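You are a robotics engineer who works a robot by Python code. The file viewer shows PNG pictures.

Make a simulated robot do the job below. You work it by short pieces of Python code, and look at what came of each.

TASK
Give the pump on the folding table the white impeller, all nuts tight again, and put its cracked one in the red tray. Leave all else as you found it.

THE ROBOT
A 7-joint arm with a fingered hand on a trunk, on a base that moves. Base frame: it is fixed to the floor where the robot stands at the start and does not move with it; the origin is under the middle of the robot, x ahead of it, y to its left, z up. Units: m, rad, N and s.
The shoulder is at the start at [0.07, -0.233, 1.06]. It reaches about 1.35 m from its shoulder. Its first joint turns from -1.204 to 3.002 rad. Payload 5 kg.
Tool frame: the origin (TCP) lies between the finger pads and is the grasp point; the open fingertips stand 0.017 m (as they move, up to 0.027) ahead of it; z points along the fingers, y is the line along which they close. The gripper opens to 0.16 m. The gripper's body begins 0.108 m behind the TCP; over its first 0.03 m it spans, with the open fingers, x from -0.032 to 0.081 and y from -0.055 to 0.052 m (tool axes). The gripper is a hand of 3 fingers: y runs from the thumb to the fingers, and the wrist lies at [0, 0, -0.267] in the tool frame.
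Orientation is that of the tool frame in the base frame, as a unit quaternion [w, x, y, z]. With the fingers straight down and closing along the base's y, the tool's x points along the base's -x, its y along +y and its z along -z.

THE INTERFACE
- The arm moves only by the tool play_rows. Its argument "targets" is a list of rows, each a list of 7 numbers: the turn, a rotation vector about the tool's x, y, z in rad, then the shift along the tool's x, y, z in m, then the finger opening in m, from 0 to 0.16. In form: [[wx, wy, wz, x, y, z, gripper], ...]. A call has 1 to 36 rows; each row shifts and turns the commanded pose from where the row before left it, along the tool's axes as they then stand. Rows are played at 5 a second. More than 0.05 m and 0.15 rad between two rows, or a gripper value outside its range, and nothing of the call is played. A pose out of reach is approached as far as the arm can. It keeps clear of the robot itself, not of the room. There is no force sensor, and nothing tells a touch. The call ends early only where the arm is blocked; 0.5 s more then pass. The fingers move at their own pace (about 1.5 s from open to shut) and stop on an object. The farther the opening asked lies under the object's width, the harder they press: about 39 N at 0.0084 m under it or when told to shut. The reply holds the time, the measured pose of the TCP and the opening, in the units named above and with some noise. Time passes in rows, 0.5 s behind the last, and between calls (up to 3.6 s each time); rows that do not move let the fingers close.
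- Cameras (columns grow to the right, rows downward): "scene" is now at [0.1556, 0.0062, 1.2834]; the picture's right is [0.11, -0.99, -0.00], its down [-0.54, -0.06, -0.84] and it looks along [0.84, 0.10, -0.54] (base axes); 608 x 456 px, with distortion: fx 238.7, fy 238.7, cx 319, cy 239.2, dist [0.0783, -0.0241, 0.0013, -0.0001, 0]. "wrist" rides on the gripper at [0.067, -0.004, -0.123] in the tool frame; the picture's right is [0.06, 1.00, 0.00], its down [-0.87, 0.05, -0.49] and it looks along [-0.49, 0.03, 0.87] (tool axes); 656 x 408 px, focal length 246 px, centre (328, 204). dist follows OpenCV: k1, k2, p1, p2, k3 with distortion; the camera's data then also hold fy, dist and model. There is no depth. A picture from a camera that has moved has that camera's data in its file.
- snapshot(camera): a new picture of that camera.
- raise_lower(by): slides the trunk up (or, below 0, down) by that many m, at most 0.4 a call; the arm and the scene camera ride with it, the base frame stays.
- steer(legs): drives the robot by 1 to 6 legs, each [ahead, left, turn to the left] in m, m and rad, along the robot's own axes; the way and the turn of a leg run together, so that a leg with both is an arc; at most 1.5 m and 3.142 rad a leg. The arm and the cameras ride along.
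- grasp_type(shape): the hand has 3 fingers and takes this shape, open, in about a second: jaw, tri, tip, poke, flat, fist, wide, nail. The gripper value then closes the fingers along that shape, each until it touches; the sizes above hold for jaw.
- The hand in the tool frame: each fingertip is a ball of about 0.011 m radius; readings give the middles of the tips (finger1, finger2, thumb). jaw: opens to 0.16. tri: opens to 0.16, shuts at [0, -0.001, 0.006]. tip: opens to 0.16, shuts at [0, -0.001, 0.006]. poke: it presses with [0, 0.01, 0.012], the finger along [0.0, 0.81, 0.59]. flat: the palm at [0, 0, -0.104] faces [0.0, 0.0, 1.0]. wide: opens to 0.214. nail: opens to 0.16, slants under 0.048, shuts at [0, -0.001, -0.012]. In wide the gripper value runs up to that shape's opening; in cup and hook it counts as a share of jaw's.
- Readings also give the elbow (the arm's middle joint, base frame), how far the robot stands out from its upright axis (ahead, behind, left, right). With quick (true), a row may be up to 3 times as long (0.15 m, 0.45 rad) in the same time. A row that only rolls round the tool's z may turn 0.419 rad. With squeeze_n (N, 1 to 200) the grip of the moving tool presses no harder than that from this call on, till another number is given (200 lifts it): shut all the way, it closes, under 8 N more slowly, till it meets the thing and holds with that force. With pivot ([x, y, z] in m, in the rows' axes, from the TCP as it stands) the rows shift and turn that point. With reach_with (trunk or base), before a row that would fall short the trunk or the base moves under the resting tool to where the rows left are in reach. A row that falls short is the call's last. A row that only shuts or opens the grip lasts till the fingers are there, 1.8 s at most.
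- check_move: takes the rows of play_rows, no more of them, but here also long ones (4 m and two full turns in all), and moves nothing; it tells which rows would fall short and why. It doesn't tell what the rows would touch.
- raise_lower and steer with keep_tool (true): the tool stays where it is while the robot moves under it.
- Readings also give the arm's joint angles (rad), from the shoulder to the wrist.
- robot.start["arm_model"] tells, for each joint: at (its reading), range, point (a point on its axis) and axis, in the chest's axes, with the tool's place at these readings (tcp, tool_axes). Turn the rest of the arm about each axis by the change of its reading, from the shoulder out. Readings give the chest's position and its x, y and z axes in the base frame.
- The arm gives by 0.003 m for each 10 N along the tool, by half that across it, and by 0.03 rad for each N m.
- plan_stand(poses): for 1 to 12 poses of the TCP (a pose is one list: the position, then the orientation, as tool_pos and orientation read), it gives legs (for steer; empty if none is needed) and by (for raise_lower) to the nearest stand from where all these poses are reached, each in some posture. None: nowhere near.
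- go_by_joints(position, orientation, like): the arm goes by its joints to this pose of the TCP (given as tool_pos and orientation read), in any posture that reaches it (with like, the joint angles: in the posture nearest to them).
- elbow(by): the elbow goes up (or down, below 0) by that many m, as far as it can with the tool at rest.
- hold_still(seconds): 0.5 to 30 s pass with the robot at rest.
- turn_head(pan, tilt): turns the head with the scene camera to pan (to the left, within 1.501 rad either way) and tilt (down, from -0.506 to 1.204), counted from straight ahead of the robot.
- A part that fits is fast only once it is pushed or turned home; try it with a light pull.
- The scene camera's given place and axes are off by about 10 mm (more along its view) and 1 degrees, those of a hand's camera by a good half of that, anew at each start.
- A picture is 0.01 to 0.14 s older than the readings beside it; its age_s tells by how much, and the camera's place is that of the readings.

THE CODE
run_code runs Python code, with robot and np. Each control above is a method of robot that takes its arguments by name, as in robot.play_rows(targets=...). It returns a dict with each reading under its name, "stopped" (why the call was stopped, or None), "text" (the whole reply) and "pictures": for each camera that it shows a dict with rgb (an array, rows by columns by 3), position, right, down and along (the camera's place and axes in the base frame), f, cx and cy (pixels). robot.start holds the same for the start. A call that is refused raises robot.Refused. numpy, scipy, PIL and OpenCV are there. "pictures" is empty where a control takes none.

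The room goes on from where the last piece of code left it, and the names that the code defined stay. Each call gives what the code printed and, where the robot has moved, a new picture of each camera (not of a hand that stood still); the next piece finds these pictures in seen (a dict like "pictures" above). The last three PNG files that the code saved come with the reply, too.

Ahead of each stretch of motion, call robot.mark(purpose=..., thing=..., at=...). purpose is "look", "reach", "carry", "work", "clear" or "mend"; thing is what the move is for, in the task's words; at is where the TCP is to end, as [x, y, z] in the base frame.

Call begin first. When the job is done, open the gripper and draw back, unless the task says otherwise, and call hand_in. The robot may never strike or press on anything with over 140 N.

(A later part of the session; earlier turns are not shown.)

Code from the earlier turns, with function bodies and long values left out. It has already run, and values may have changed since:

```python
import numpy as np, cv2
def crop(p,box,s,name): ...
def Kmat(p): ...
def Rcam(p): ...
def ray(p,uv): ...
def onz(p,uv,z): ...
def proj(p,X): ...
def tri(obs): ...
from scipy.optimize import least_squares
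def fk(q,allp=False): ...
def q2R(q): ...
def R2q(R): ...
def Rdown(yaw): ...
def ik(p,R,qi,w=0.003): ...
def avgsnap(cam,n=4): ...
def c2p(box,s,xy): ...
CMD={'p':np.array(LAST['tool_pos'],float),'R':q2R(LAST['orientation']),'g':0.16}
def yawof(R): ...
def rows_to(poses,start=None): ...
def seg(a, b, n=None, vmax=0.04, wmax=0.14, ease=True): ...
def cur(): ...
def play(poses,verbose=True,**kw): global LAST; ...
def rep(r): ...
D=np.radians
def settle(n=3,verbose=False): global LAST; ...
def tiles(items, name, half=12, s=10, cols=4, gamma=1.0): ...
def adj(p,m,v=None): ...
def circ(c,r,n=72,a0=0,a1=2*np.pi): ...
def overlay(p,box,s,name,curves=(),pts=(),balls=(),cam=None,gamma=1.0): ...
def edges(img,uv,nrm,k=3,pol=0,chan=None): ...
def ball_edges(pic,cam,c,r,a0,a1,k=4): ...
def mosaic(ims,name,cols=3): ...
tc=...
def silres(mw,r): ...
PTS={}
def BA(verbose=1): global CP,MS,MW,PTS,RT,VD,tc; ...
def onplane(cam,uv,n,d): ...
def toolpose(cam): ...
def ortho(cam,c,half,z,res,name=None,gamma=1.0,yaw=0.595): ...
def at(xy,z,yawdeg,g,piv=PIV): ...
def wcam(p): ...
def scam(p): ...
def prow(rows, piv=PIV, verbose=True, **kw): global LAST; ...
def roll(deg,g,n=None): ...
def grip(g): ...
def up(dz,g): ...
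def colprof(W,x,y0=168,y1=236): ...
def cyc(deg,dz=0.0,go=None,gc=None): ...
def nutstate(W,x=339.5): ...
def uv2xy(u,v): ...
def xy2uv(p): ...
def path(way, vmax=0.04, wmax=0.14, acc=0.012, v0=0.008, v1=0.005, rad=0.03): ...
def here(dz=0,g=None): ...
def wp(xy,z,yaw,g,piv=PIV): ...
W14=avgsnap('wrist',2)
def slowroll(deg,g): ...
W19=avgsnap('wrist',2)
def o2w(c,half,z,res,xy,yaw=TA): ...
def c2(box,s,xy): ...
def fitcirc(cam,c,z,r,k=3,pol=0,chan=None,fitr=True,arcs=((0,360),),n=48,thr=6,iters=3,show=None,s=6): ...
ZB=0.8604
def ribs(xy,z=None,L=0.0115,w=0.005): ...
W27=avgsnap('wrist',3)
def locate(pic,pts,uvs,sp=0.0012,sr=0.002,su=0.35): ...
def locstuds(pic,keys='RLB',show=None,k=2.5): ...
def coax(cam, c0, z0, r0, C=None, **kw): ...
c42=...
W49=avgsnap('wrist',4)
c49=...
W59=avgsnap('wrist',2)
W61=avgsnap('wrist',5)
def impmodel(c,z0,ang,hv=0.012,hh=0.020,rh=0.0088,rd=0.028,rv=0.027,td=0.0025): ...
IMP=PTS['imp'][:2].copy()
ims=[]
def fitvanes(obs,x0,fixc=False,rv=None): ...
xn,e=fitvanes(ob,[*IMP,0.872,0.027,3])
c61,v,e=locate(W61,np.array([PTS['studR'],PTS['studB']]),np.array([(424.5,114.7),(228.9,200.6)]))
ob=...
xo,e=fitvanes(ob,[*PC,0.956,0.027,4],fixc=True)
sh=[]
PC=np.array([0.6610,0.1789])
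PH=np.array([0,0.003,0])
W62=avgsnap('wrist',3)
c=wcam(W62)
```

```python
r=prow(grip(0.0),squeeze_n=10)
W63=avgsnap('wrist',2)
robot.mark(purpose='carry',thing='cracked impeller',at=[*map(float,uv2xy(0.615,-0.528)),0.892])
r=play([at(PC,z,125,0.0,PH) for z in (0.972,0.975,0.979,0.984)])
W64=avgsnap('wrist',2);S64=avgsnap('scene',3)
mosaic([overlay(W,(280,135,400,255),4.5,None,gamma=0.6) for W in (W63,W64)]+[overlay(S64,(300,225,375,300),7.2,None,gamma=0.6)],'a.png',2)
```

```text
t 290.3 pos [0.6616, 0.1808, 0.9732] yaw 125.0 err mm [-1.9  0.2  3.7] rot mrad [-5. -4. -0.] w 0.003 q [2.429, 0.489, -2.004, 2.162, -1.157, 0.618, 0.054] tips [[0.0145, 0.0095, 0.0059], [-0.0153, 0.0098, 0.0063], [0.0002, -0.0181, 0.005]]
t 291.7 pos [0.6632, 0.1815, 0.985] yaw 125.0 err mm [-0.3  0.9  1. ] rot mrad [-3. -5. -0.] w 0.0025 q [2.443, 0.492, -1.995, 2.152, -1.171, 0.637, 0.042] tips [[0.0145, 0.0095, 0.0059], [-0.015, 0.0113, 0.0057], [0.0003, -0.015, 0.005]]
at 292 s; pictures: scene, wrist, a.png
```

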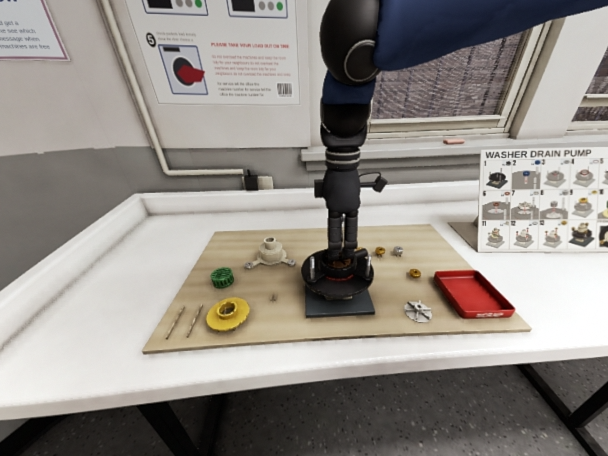

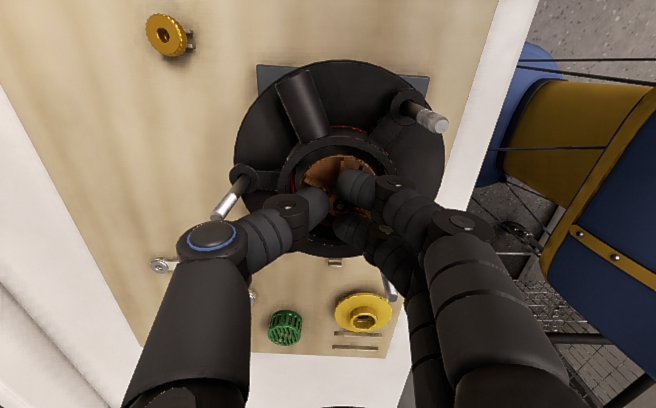

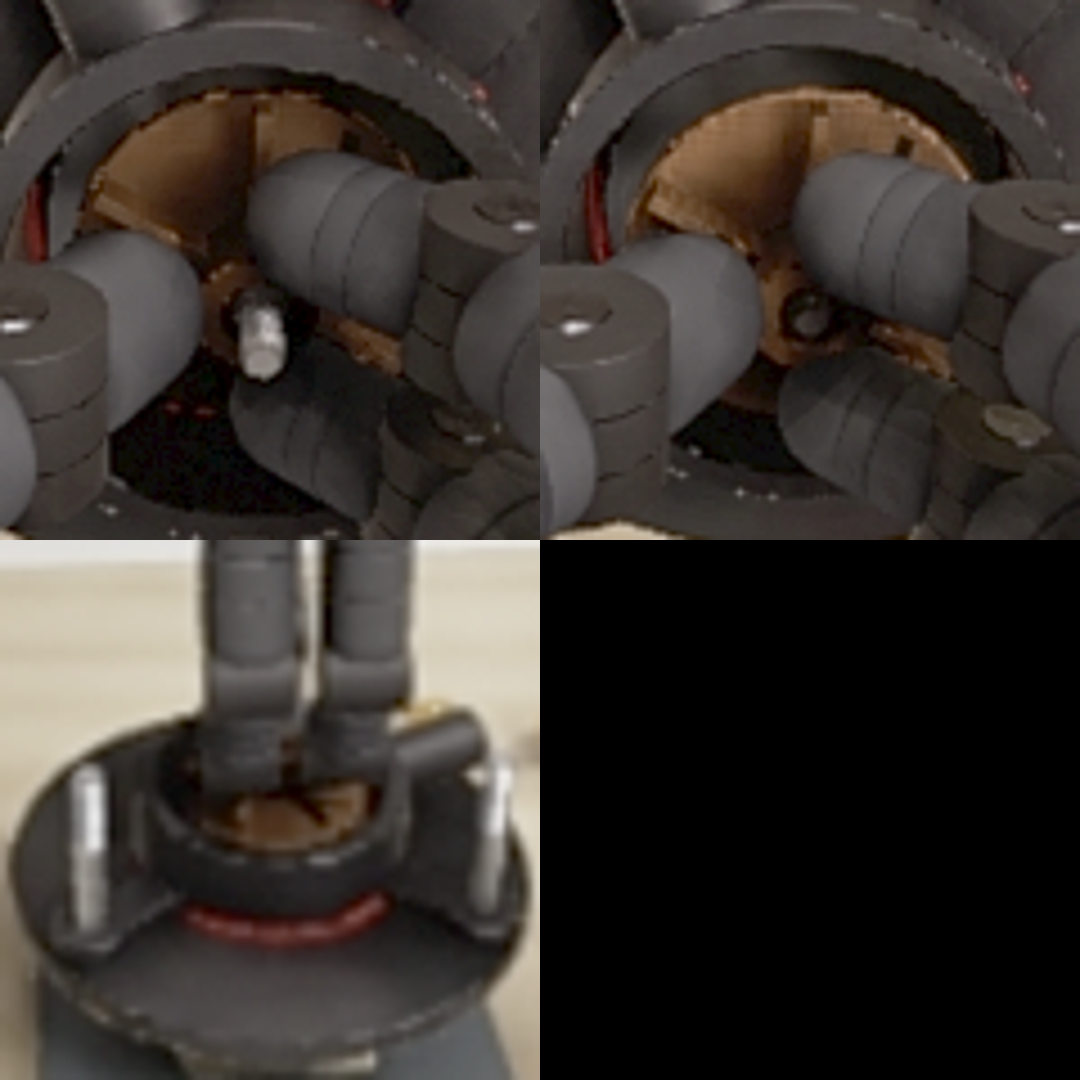

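```python
r=play([at(PC,z,125,0.0,PH) for z in (0.988,0.994,1.001,1.009,1.019,1.029,1.036)])
W65=avgsnap('wrist',2);S65=avgsnap('scene',4)
mosaic([overlay(W65,(280,125,400,255),4.5,None,gamma=0.6),overlay(S65,(300,215,375,296),7.2,None,gamma=0.6)],'a.png',2)
for uv in [(0,59),(80,57),(133,180),(33,185)]: print(xy2uv(onz(c49,uv,0.879)))
c=wcam(W14);print([xy2uv(onz(c,uv,0.879)) for uv in [(368,147),(612,158),(380,2)]])
```

```text
t 293.5 pos [0.6637, 0.1805, 1.0373] yaw 125.0 err mm [ 0.2 -0.1  1.3] rot mrad [ 1. -3. -0.] w 0.0025 q [2.515, 0.485, -1.99, 2.103, -1.204, 0.73, -0.007] tips [[0.0145, 0.0095, 0.0059], [-0.015, 0.0113, 0.0057], [0.0003, -0.015, 0.005]]
[ 0.556  -0.5442]
[ 0.5566 -0.4653]
[ 0.6849 -0.4687]
[ 0.6889 -0.5967]
[array([ 0.6828, -0.4689]), array([ 0.5494, -0.4724]), array([ 0.687 , -0.5302])]
at 293 s; pictures: scene, wrist, a.png
```

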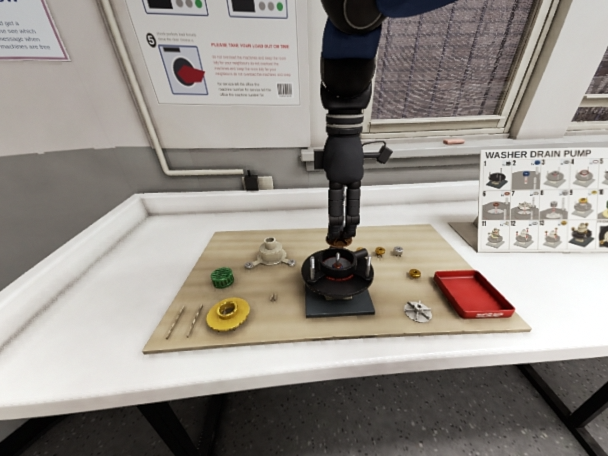

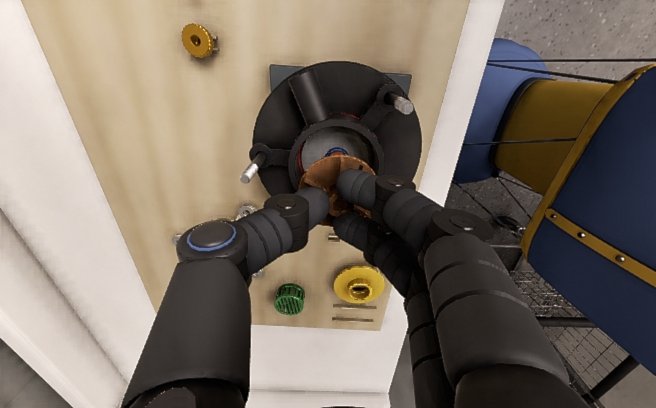

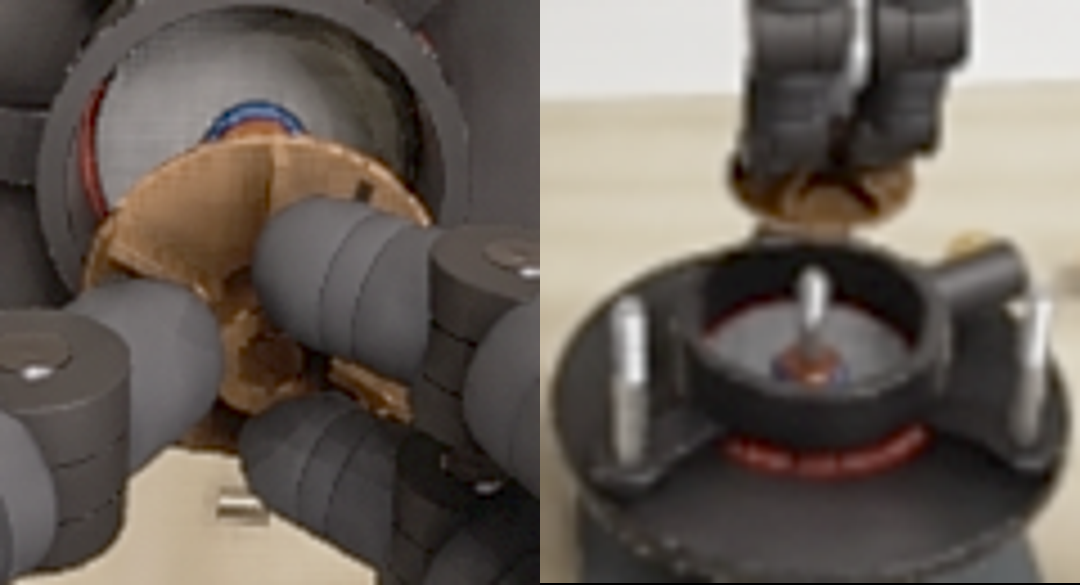

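```python
TR=uv2xy(0.617,-0.53)
P=path([here(),wp(TR,1.036,125,0.0,PH),wp(TR,0.8905,125,0.0,PH)],vmax=0.036,v0=0.006,acc=0.007,v1=0.002,rad=0.06)
print(len(P),[np.r_[xy2uv(p[0]),p[0][2]].round(3).tolist() for p in P])
ck=robot.check_move(targets=rows_to(P))['text'];print(ck)
if ck.startswith('every row'):
    r=play(P)
    W66=avgsnap('wrist',2);print(toolpose(wcam(W66))[0])
    mosaic([overlay(W,(280,125,400,255),4.5,None,gamma=0.7) for W in (W65,W66)],'a.png',2)
```

```text
17 [[0.65, -0.228, 1.036], [0.649, -0.241, 1.036], [0.647, -0.261, 1.036], [0.644, -0.288, 1.036], [0.641, -0.322, 1.036], [0.637, -0.358, 1.036], [0.634, -0.393, 1.036], [0.63, -0.429, 1.036], [0.626, -0.465, 1.036], [0.623, -0.5, 1.031], [0.621, -0.525, 1.006], [0.62, -0.53, 0.97], [0.62, -0.53, 0.94], [0.62, -0.53, 0.917], [0.62, -0.53, 0.901], [0.62, -0.53, 0.892], [0.62, -0.53, 0.89]]
every row is in reach
fingertips at the last pose, as now bent (base frame): [[0.811, -0.11, 0.885], [0.793, -0.086, 0.885], [0.822, -0.084, 0.887]]
t 297.1 pos [0.8098, -0.0916, 0.8919] yaw 125.0 err mm [-0.7 -0.2  1.4] rot mrad [-2. -4. -0.] w 0.0025 q [2.588, 1.012, -2.374, 2.288, -1.351, 0.426, -0.468] tips [[0.0145, 0.0095, 0.0059], [-0.015, 0.0113, 0.0057], [0.0003, -0.015, 0.005]]
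[ 0.8093 -0.0914  0.8912]
at 297 s; pictures: scene, wrist, a.png
```

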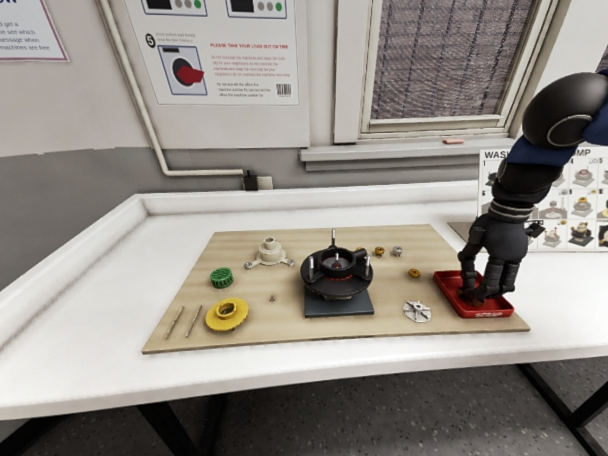

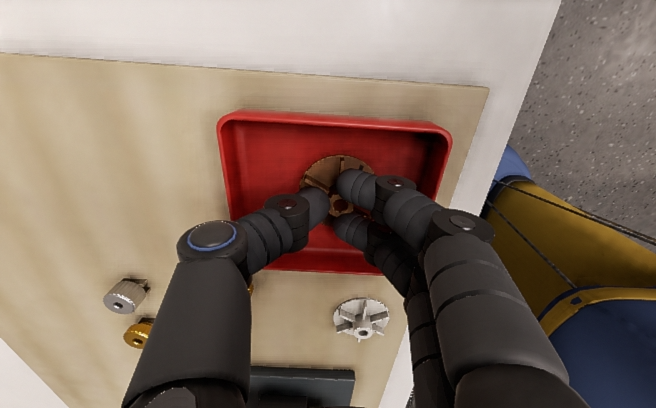

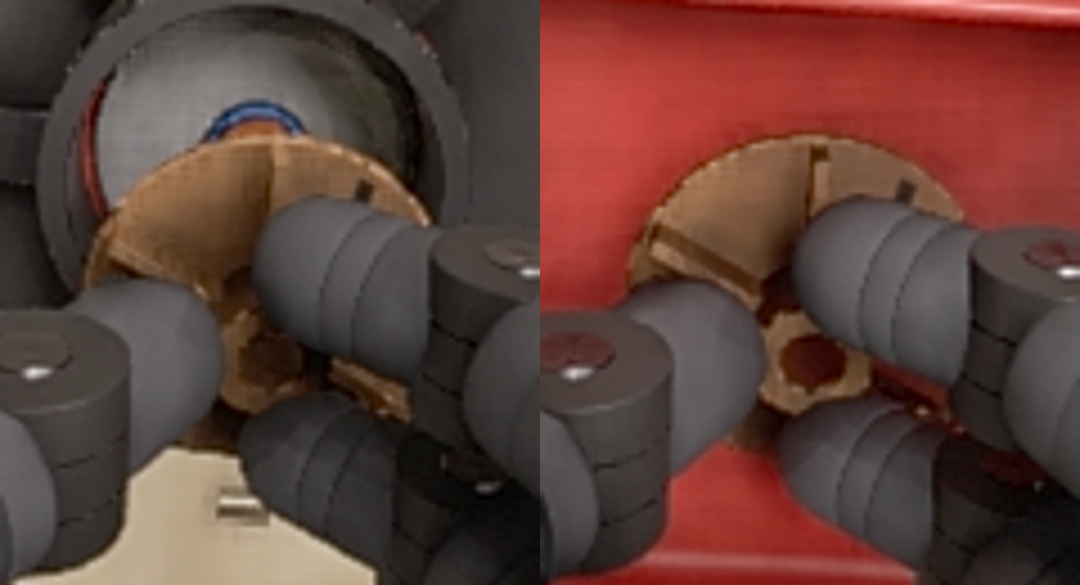

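```python
r=prow(up(-0.0015,0.0)+grip(0.018))
W67=avgsnap('wrist',2)
IMP=np.array([0.7000,-0.0005])
robot.mark(purpose='reach',thing='white impeller',at=[*map(float,IMP),0.886])
P=path([here(),here(0.05),wp(IMP,0.94,125,0.02,PH),wp(IMP,0.912,125,0.02,PH)],v0=0.008,acc=0.01,v1=0.006,rad=0.025)
print(len(P),[np.r_[xy2uv(p[0]),p[0][2]].round(3).tolist() for p in P])
r=play(P)
W68=avgsnap('wrist',4);c=wcam(W68);print(toolpose(c)[0])
sh=[];o=fitcirc(c,IMP,0.8803,0.0044,k=4,pol=1,n=24,show=sh);pt,Rt=toolpose(c);print(o,Rt.T@(np.r_[o[0],0.8803]-pt))
mosaic([overlay(W67,(280,125,400,255),4.5,None,gamma=0.7),overlay(W68,(280,125,400,255),4.5,None,impmodel(o[0],ZB,5),cam=c)]+sh,'a.png',2)
```

```text
t 298.8 pos [0.8101, -0.093, 0.8908] yaw 125.0 err mm [-0.4 -1.6  1.8] rot mrad [-2. -4. -0.] w 0.0221 q [2.588, 1.016, -2.374, 2.288, -1.353, 0.426, -0.469] tips [[0.0149, 0.0225, 0.0059], [-0.0149, 0.0225, 0.0063], [0.0002, -0.0211, 0.0035]]
9 [[0.62, -0.53, 0.897], [0.62, -0.53, 0.914], [0.617, -0.519, 0.936], [0.608, -0.485, 0.939], [0.598, -0.449, 0.94], [0.589, -0.416, 0.94], [0.583, -0.394, 0.932], [0.582, -0.393, 0.918], [0.582, -0.393, 0.912]]
t 301.1 pos [0.7009, 0.0005, 0.9109] yaw 125.0 err mm [-1.6 -0.7 -1.1] rot mrad [-2. -4. -0.] w 0.0222 q [2.531, 0.81, -2.194, 2.414, -1.201, 0.501, -0.089] tips [[0.0149, 0.0225, 0.0059], [-0.015, 0.021, 0.0056], [0.0007, -0.022, 0.0052]]
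[ 0.7017 -0.      0.9104]
(array([0.7006, 0.0505]), np.float64(0.050787468815540575), 7, 3.392587123399876e-05) [-0.0421 -0.0279  0.03  ]
at 301 s; pictures: scene, wrist, a.png
```

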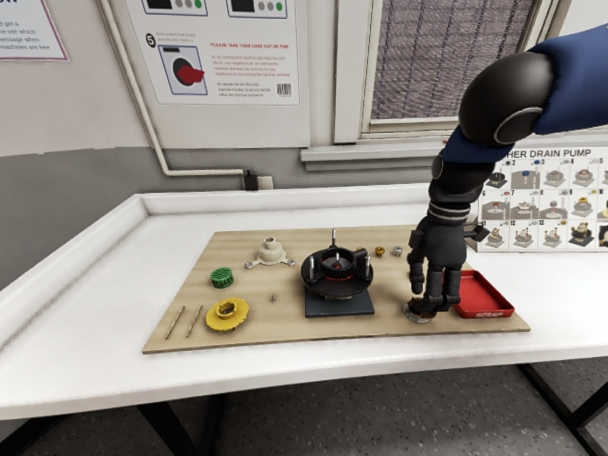

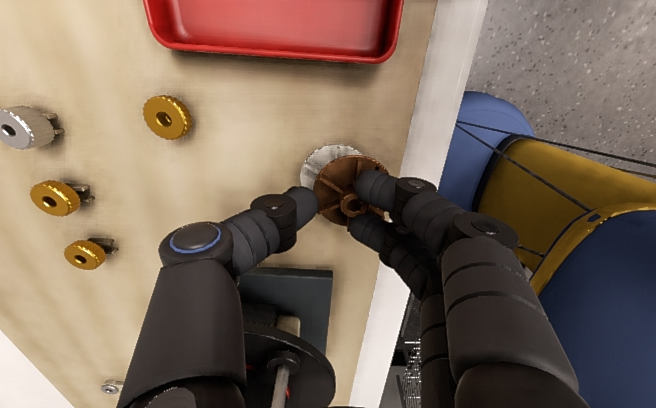

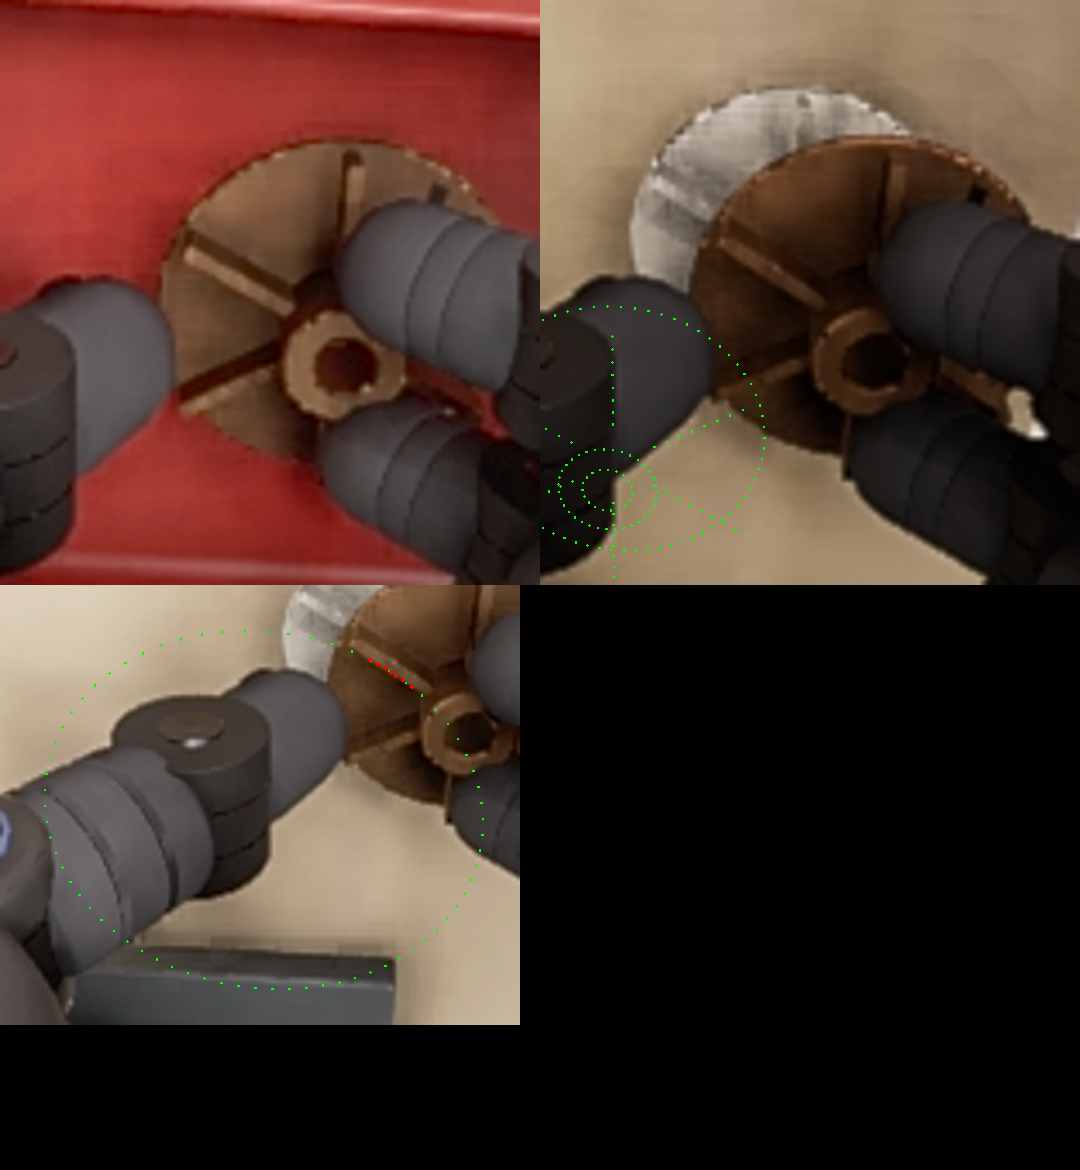

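```python
robot.mark(purpose='mend',thing='cracked impeller',at=[*map(float,TR),0.891])
P=path([here(),here(0.03,0.008),wp(TR,0.942,125,0.006,PH),wp(TR,0.8895,125,0.006,PH)],vmax=0.03,v0=0.006,acc=0.007,v1=0.002,rad=0.02)
r=play(P,squeeze_n=4)
W69=avgsnap('wrist',2);print(toolpose(wcam(W69))[0]);S69=avgsnap('scene',3)
mosaic([overlay(W69,(280,125,400,255),4.5,None,gamma=0.7),overlay(S69,(390,240,530,340),4.2,None)],'a.png',2)
```

```text
t 304.0 pos [0.8107, -0.0918, 0.8918] yaw 125.0 err mm [ 0.2 -0.4  2.3] rot mrad [-2. -4. -0.] w 0.0094 q [2.59, 1.011, -2.377, 2.285, -1.347, 0.426, -0.469] tips [[0.0149, 0.0154, 0.0065], [-0.0153, 0.0139, 0.007], [0.0006, -0.0136, 0.0043]]
[ 0.8122 -0.0913  0.8904]
at 304 s; pictures: scene, wrist, a.png
```

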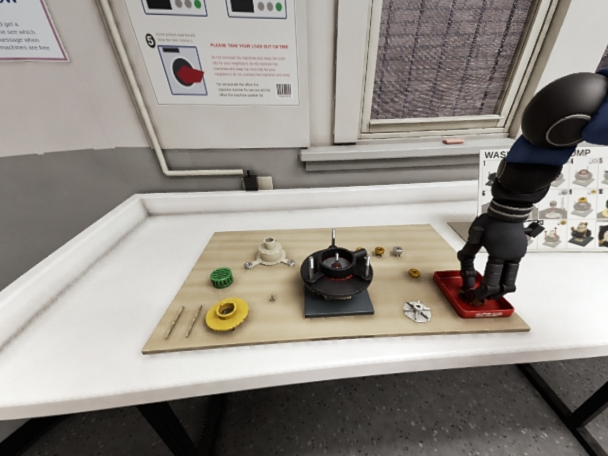

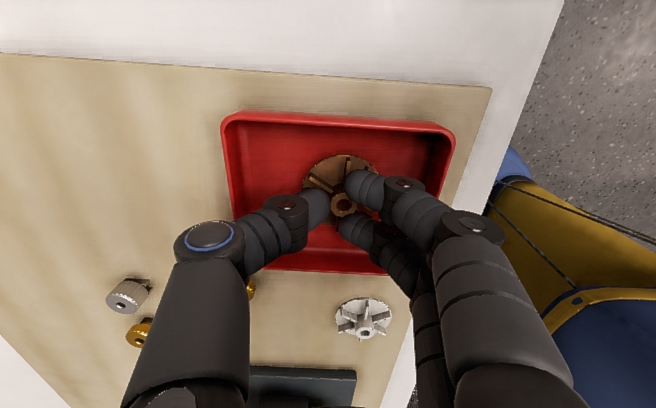

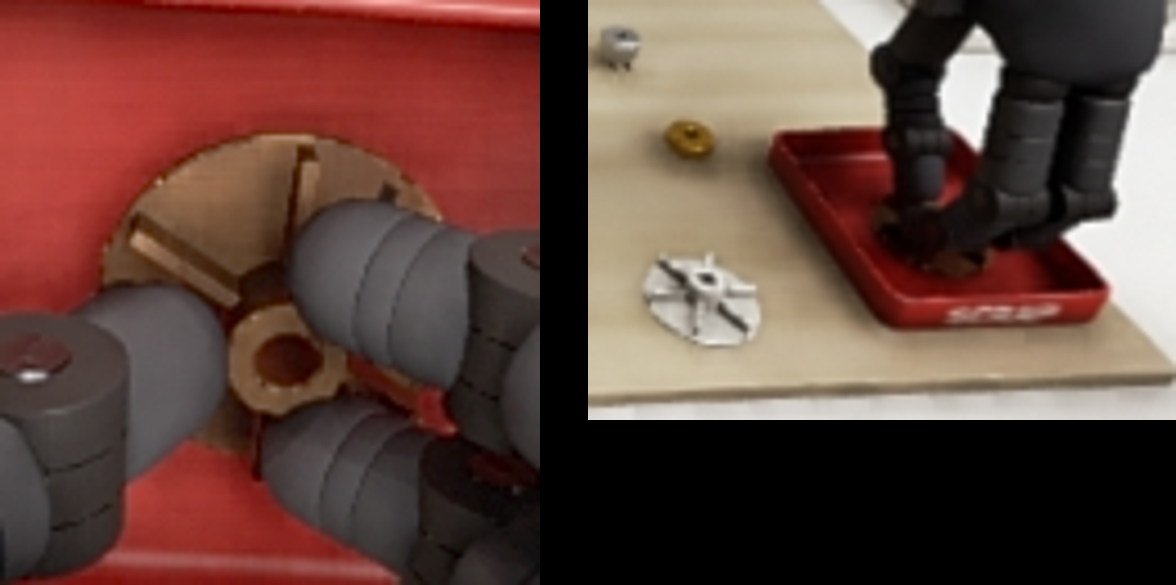

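```python
rows=grip(0.018)+[[0,0.07,0,0,0,0,0.018]]*5
print(robot.check_move(targets=rows,pivot=[-0.015,0.02,0.006])['text'])
r=prow(rows,piv=np.array([-0.015,0.02,0.006]))
W70=avgsnap('wrist',2);S70=avgsnap('scene',3)
mosaic([overlay(W70,(280,125,400,255),4.5,None,gamma=0.7),overlay(S70,(420,245,530,330),6,None)],'a.png',2)
```

```text
every row is in reach
fingertips at the last pose, as now bent (base frame): [[0.806, -0.111, 0.895], [0.791, -0.087, 0.884], [0.821, -0.082, 0.892]]
t 306.1 pos [0.8085, -0.0872, 0.8952] yaw 124.8 err mm [-0.3  1.7  0.9] rot mrad [-0. -3. -2.] w 0.0182 q [2.552, 0.723, -2.405, 2.337, -1.41, 0.347, -0.297] tips [[0.0145, 0.0203, 0.0076], [-0.015, 0.0203, 0.007], [0.0004, -0.0201, 0.0035]]
at 306 s; pictures: scene, wrist, a.png
```

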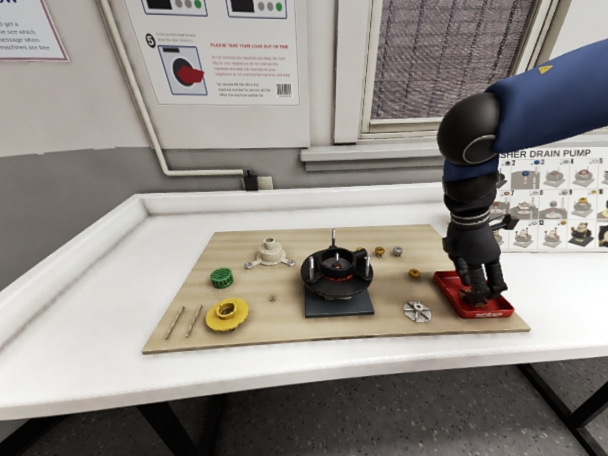

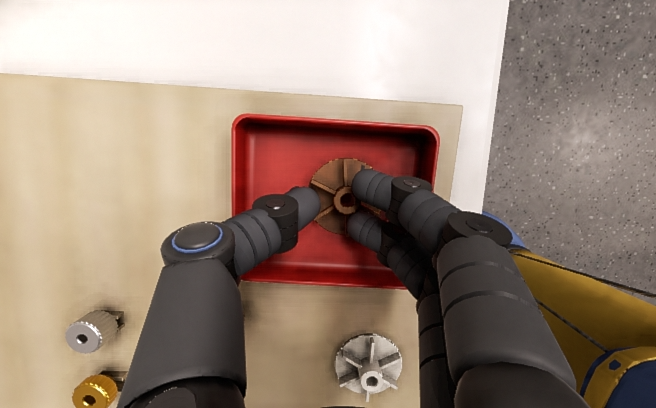

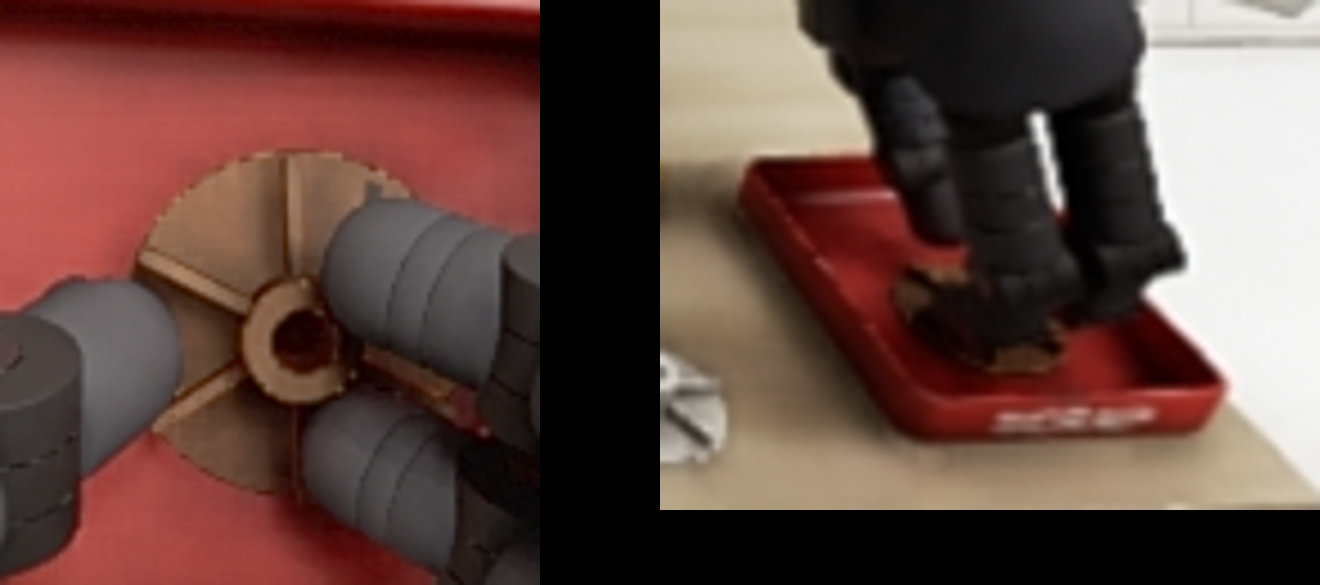

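```python
robot.mark(purpose='clear',thing='cracked impeller',at=[*map(float,TR),0.93])
p,R,g=cur()
r=play([(p+[0,0,dz],R,0.018) for dz in (0.005,0.013,0.025,0.036)])
W71=avgsnap('wrist',2);S71=avgsnap('scene',3)
mosaic([overlay(W71,(280,115,400,245),4.5,None,gamma=0.7),overlay(S71,(420,245,530,330),6,None)],'a.png',2)
```

```text
t 307.6 pos [0.8083, -0.0884, 0.9307] yaw 124.8 err mm [-0.5  0.5  0.4] rot mrad [ 1. -2. -2.] w 0.0183 q [2.648, 0.686, -2.454, 2.32, -1.382, 0.419, -0.335] tips [[0.0145, 0.0203, 0.0076], [-0.015, 0.0203, 0.007], [0.0004, -0.0201, 0.0035]]
at 308 s; pictures: scene, wrist, a.png
```

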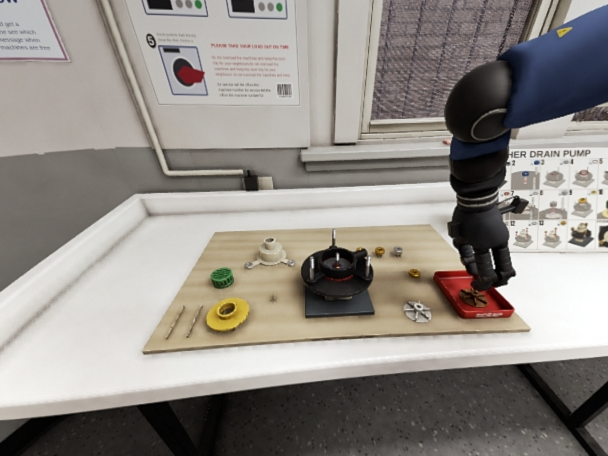

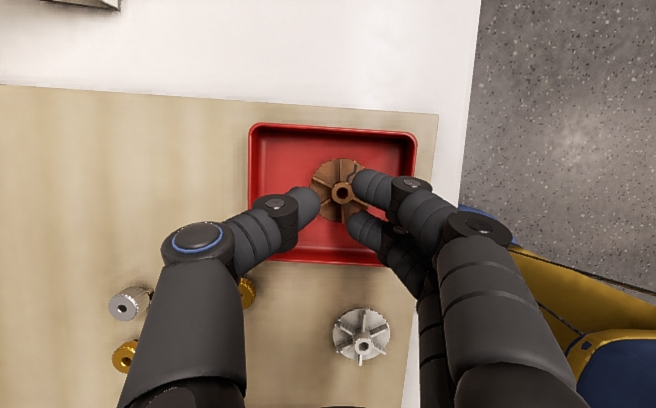

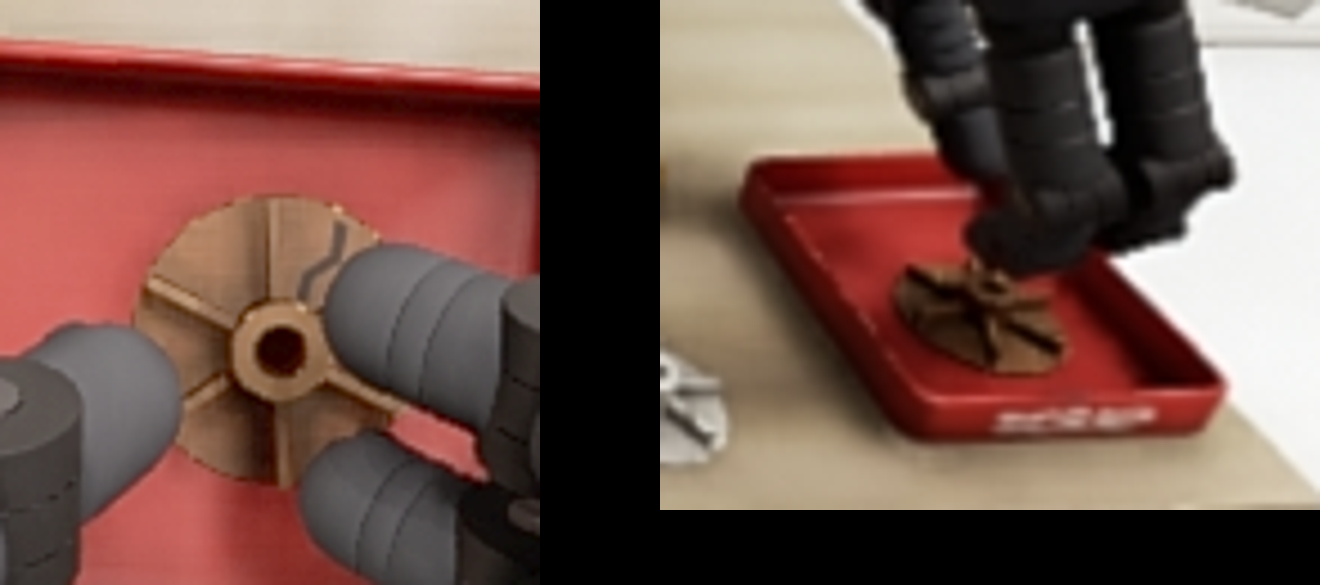

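```python
robot.mark(purpose='reach',thing='white impeller',at=[*map(float,IMP),0.888])
a=at(IMP,0.93,125,0.019,PH);b=at(IMP,0.91,125,0.019,PH)
P=seg(cur(),a,n=6)+seg(a,b,n=2)
r=play(P)
W72=avgsnap('wrist',4);c=wcam(W72);print(toolpose(c)[0])
sh=[];o=fitcirc(c,IMP,0.8803,0.0044,k=4,pol=1,n=24,show=sh);pt,Rt=toolpose(c);print(o,Rt.T@(np.r_[o[0],0.8803]-pt))
mosaic([overlay(W72,(280,125,400,255),4.5,None,impmodel(o[0],ZB,5),cam=c)]+sh,'a.png',2)
```

```text
t 309.5 pos [0.7009, 0.0002, 0.9097] yaw 125.0 err mm [-1.6 -1.  -0.3] rot mrad [ 1. -7. -0.] w 0.0191 q [2.545, 0.801, -2.215, 2.416, -1.183, 0.496, -0.087] tips [[0.0145, 0.0203, 0.0076], [-0.015, 0.0203, 0.007], [0.0002, -0.0221, 0.005]]
[0.7015 0.002  0.9092]
(array([ 0.6989, -0.0001]), np.float64(0.0046958032712605445), 24, 0.00018533254622387198) [0.0002 0.0034 0.0289]
at 309 s; pictures: scene, wrist, a.png
```

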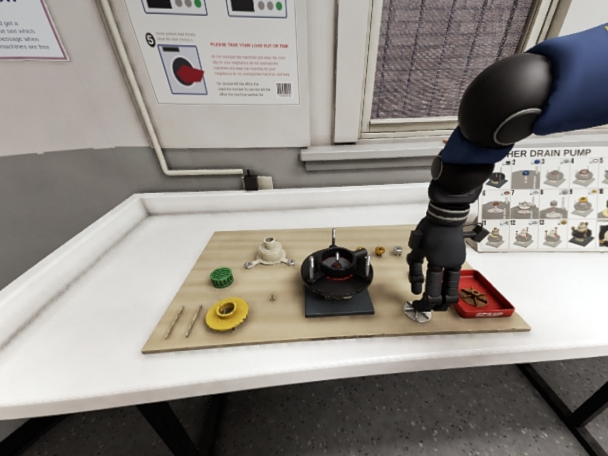

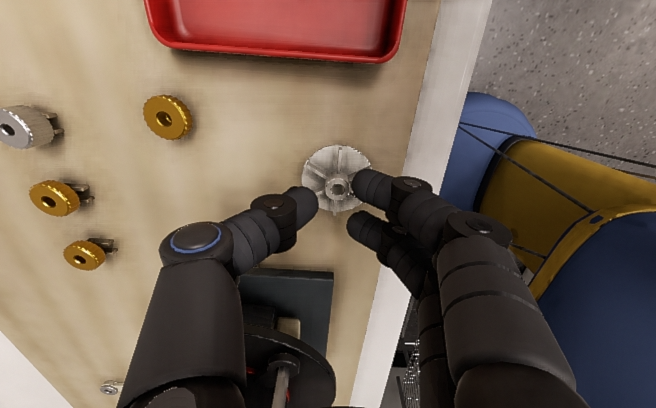

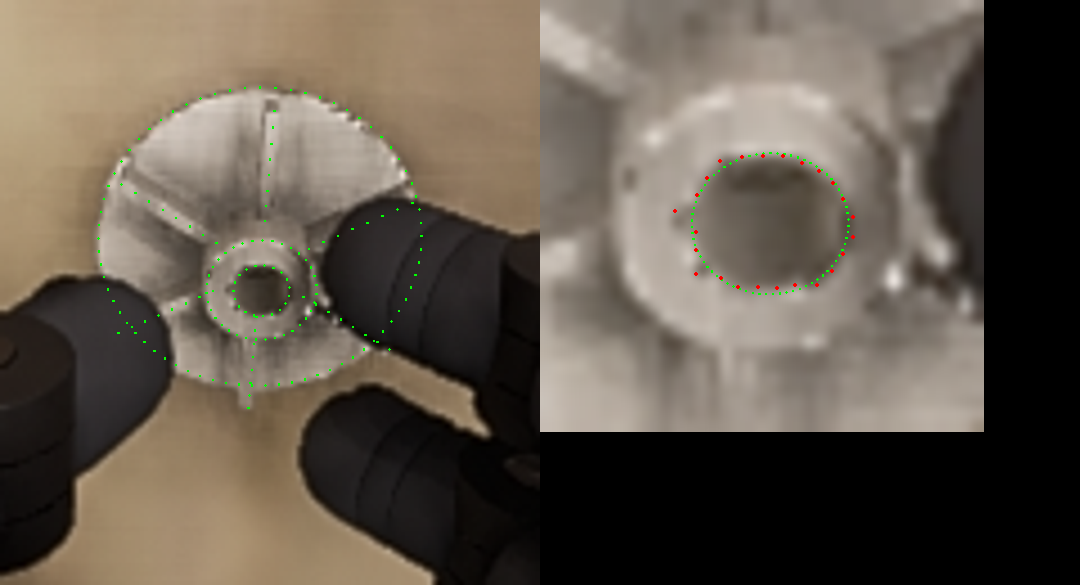

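```python
r=play([at(IMP,z,125,g,PH) for z,g in ((0.900,0.016),(0.892,0.016),(0.8878,0.016))])
W73=avgsnap('wrist',2);print(toolpose(wcam(W73))[0])
r=prow(grip(0.0),squeeze_n=5)
W74=avgsnap('wrist',2)
robot.mark(purpose='carry',thing='white impeller',at=[*map(float,PC),0.973])
r=play([at(IMP,z,125,0.0,PH) for z in (0.891,0.897,0.905)])
W75=avgsnap('wrist',3);S75=avgsnap('scene',3)
mosaic([overlay(W,(280,135,400,255),4.5,None,gamma=0.9) for W in (W73,W74,W75)]+[overlay(S75,(385,265,455,335),7.7,None)],'a.png',2)
```

```text
t 310.4 pos [0.703, 0.0005, 0.89] yaw 125.1 err mm [ 0.5 -0.7  2.2] rot mrad [ 2. -5.  1.] w 0.0164 q [2.512, 0.801, -2.231, 2.424, -1.166, 0.45, -0.084] tips [[0.0147, 0.0184, 0.0061], [-0.0148, 0.0183, 0.005], [-0.0005, -0.0204, 0.0057]]
[0.7031 0.0006 0.8896]
t 311.3 pos [0.7032, -0.0003, 0.8888] yaw 125.0 err mm [ 0.7 -1.5  1. ] rot mrad [ -1. -11.  -0.] w 0.0045 q [2.51, 0.801, -2.232, 2.426, -1.166, 0.445, -0.082] tips [[0.0145, 0.0118, 0.0052], [-0.0153, 0.0111, 0.0078], [0.0001, -0.016, 0.0048]]
t 312.4 pos [0.704, 0.001, 0.9058] yaw 125.0 err mm [ 1.5 -0.2  0.8] rot mrad [-0. -9. -0.] w 0.0024 q [2.532, 0.805, -2.217, 2.417, -1.182, 0.482, -0.089] tips [[0.0148, 0.0098, 0.0058], [-0.0153, 0.0103, 0.0067], [0.0003, -0.0151, 0.0052]]
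at 312 s; pictures: scene, wrist, a.png
```

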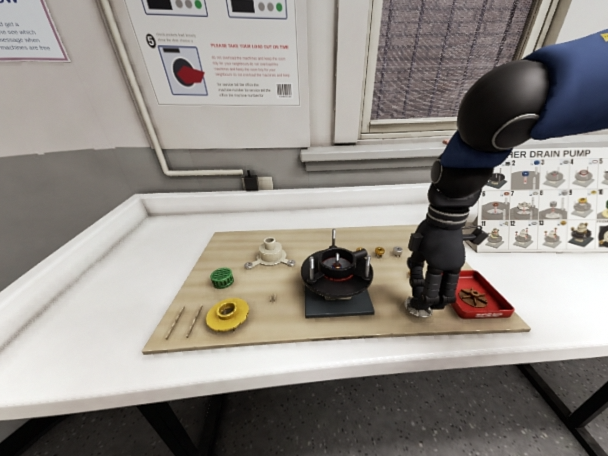

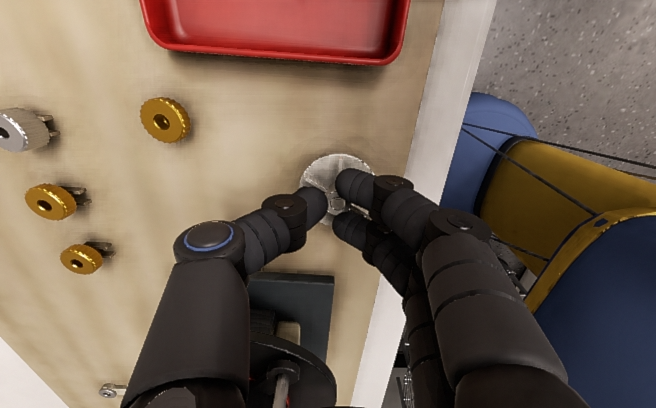

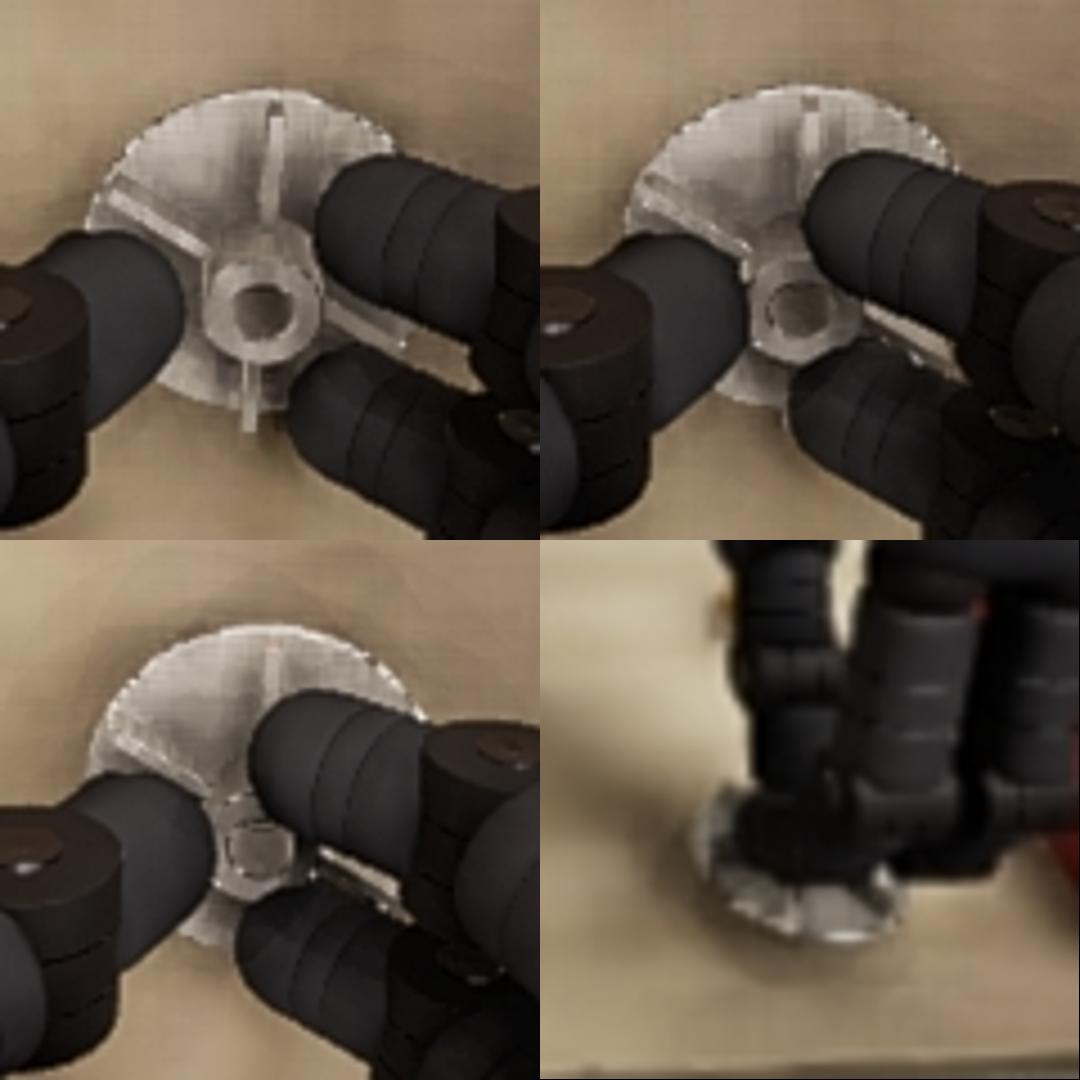

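```python
P=path([here(),wp(IMP,1.04,125,0.0,PH),wp(PC,1.04,125,0.0,PH),wp(PC,1.016,125,0.0,PH)],vmax=0.034,v0=0.008,acc=0.008,v1=0.005,rad=0.03)
print(len(P),[np.r_[xy2uv(p[0]),p[0][2]].round(3).tolist() for p in P])
r=play(P)
W76=avgsnap('wrist',4);S76=avgsnap('scene',5)
def toolcam(pic):
    # the camera in a frame that is the tool frame flipped (x, -y, -z), so that up is up
    F=np.diag([1.,-1,-1]);q=dict(tc);q['rgb']=pic['rgb'];q['position']=F@tc['position']
    for k in('right','down','along'): q[k]=F@tc[k]
    return q
sh=[]
for W in (W73,W74,W75,W76):
    t=toolcam(W);a=fitcirc(t,(0,-0.0025),-0.0085,0.0045,k=2.5,n=24,thr=3,show=sh if W is W76 else None);b=fitcirc(t,(0,-0.0025),-0.026,0.028,k=3,arcs=((-45,75),(140,165)),n=72,thr=3,show=sh if W is W76 else None);print(a,b)
c=wcam(W76)
tiles([(W76,proj(c,PTS['stud'+k])[0],k) for k in 'RB'],'b.png',half=12,s=11,cols=2)
mosaic(sh+[overlay(W76,(280,125,400,245),4.3,None),overlay(S76,(300,220,375,295),7,None)],'a.png',2)
```

```text
14 [[0.582, -0.393, 0.912], [0.582, -0.393, 0.927], [0.582, -0.393, 0.949], [0.582, -0.393, 0.979], [0.582, -0.393, 1.01], [0.587, -0.38, 1.037], [0.599, -0.352, 1.04], [0.61, -0.323, 1.04], [0.622, -0.294, 1.04], [0.634, -0.264, 1.04], [0.644, -0.24, 1.039], [0.65, -0.223, 1.032], [0.651, -0.222, 1.021], [0.651, -0.222, 1.016]]
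t 315.7 pos [0.6626, 0.1811, 1.0153] yaw 125.1 err mm [-0.9  0.5 -0.7] rot mrad [-0. -4.  1.] w 0.0025 q [2.527, 0.473, -2.046, 2.129, -1.129, 0.705, 0.026] tips [[0.0148, 0.0098, 0.0058], [-0.0153, 0.0103, 0.0067], [0.0003, -0.0151, 0.0052]]
(array([-0.0003, -0.003 ]), np.float64(0.004500139688960372), 24, 0.0001404750161684812) (array([-0.0013, -0.0035]), np.float64(0.028038471609967953), 28, 0.00017752107829929753)
(array([ 0.    , -0.0025]), np.float64(0.004778639788843689), 24, 0.00020311174760965361) (array([-0.001 , -0.0034]), np.float64(0.02847826405142659), 27, 0.00014469233825297606)
(array([-0.0004, -0.0027]), np.float64(0.004969083377475821), 24, 0.00012911720646466198) (array([-0.0002, -0.0033]), np.float64(0.02791970007911738), 26, 9.878021227698215e-05)
(array([ 0.0001, -0.0028]), np.float64(0.004628267924057768), 24, 0.00022862738486279736) (array([-0.0011, -0.0038]), np.float64(0.028832031078622852), 26, 0.0001269351870983402)
at 316 s; pictures: scene, wrist, b.png, a.png
```

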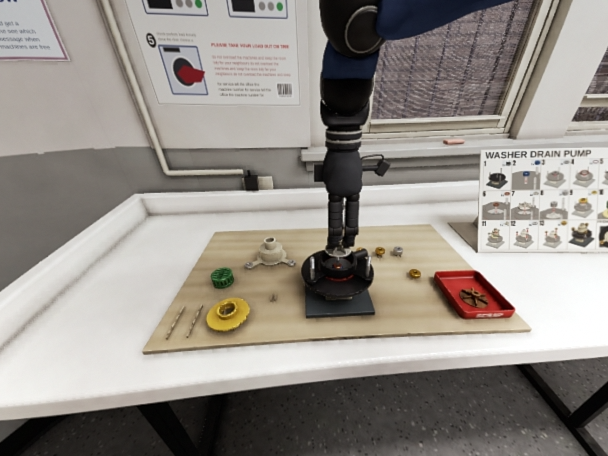

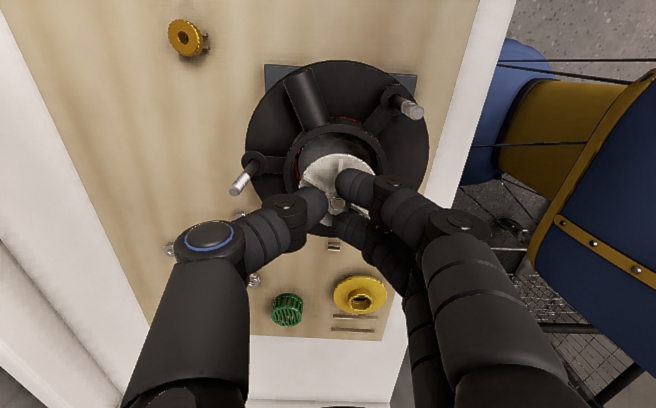

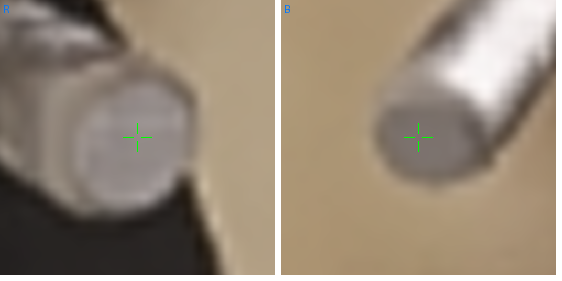

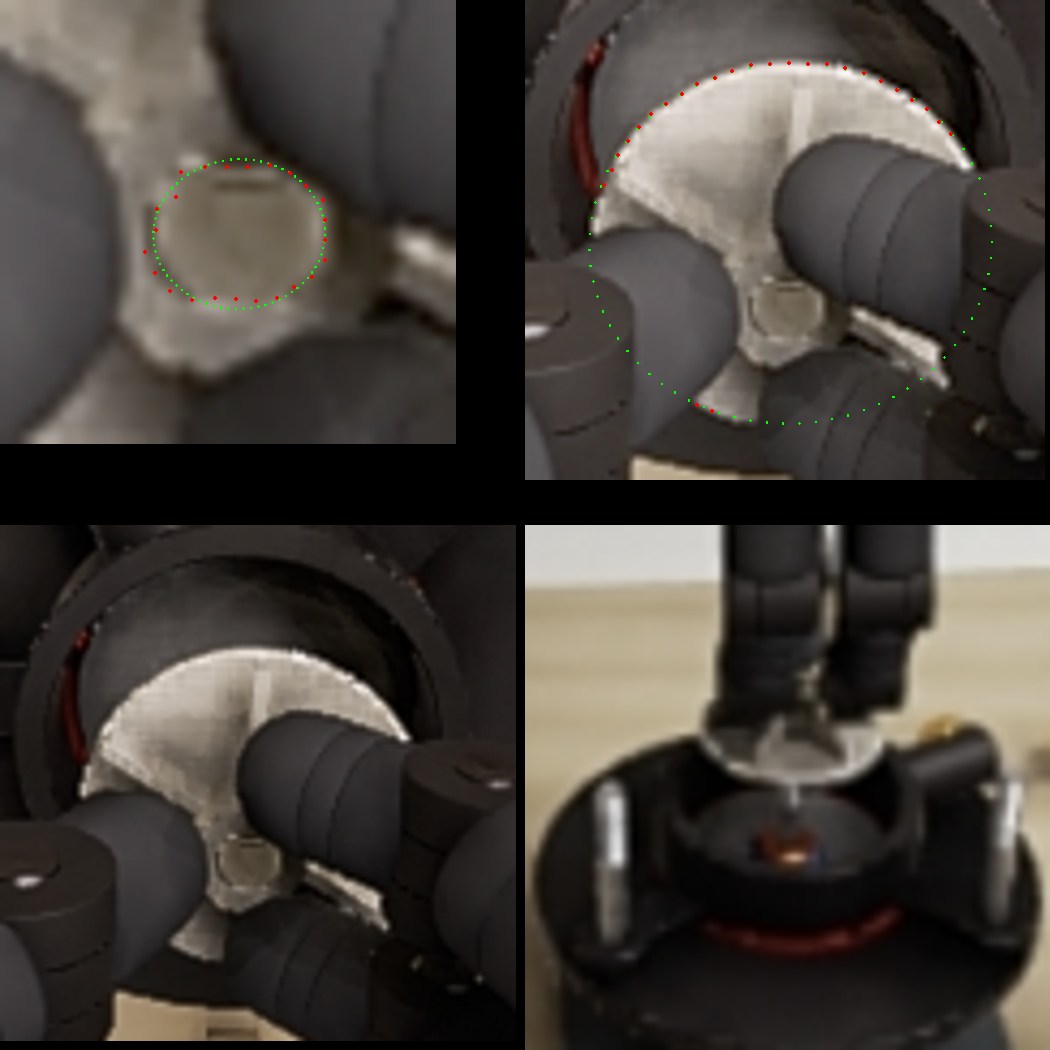

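```python
c=wcam(W76)
c76,v,e=locate(W76,np.array([PTS['studR'],PTS['studB']]),np.array([proj(c,PTS['studR'])[0]+(-.5,.7),proj(c,PTS['studB'])[0]+(1.2,.1)]));pt,Rt=toolpose(c76);print(v,e,pt,Rt[:,2])
sh=[];print('rim',coax(c76,PC,0.9657,0.0362,k=2,arcs=((-110,20),),show=sh,thr=1.5,fitr=False))
# shaft centre from the earlier close pictures
print(onz(c61,c2p((290,125),10,(490,662)),0.979),fitcirc(c49,PC,0.981,0.0034,k=2,pol=1,n=20),fitcirc(c42,PC,0.981,0.0034,k=2,pol=1,n=20))
SH=np.array([0.6613,0.1789])
bore=pt+Rt@np.array([-0.0004,0.0033,0.0285]);d=SH-bore[:2];print(bore,d,CMD['p'])
```

```text
[ 0.0005 -0.0003  0.0011 -0.     -0.0001 -0.0004] [[ 0.0791  0.0218]
 [-0.1053 -0.0252]] [0.6635 0.1809 1.0156] [ 0.0011 -0.0011 -1.    ]
rim z 0.9661 r 0.0361 side -0.0005 n 17 res 0.00008
[0.6613 0.1787 0.979 ] (array([0.6606, 0.179 ]), np.float64(0.003358231936940692), 20, 0.00010569447723559212) (array([0.6611, 0.1789]), np.float64(0.003395374242193885), 20, 0.00010534783875773578)
[0.6606 0.1793 0.9871] [ 0.0007 -0.0004] [0.6635 0.1806 1.016 ]
at 316 s; pictures: none, as the robot has not moved
```

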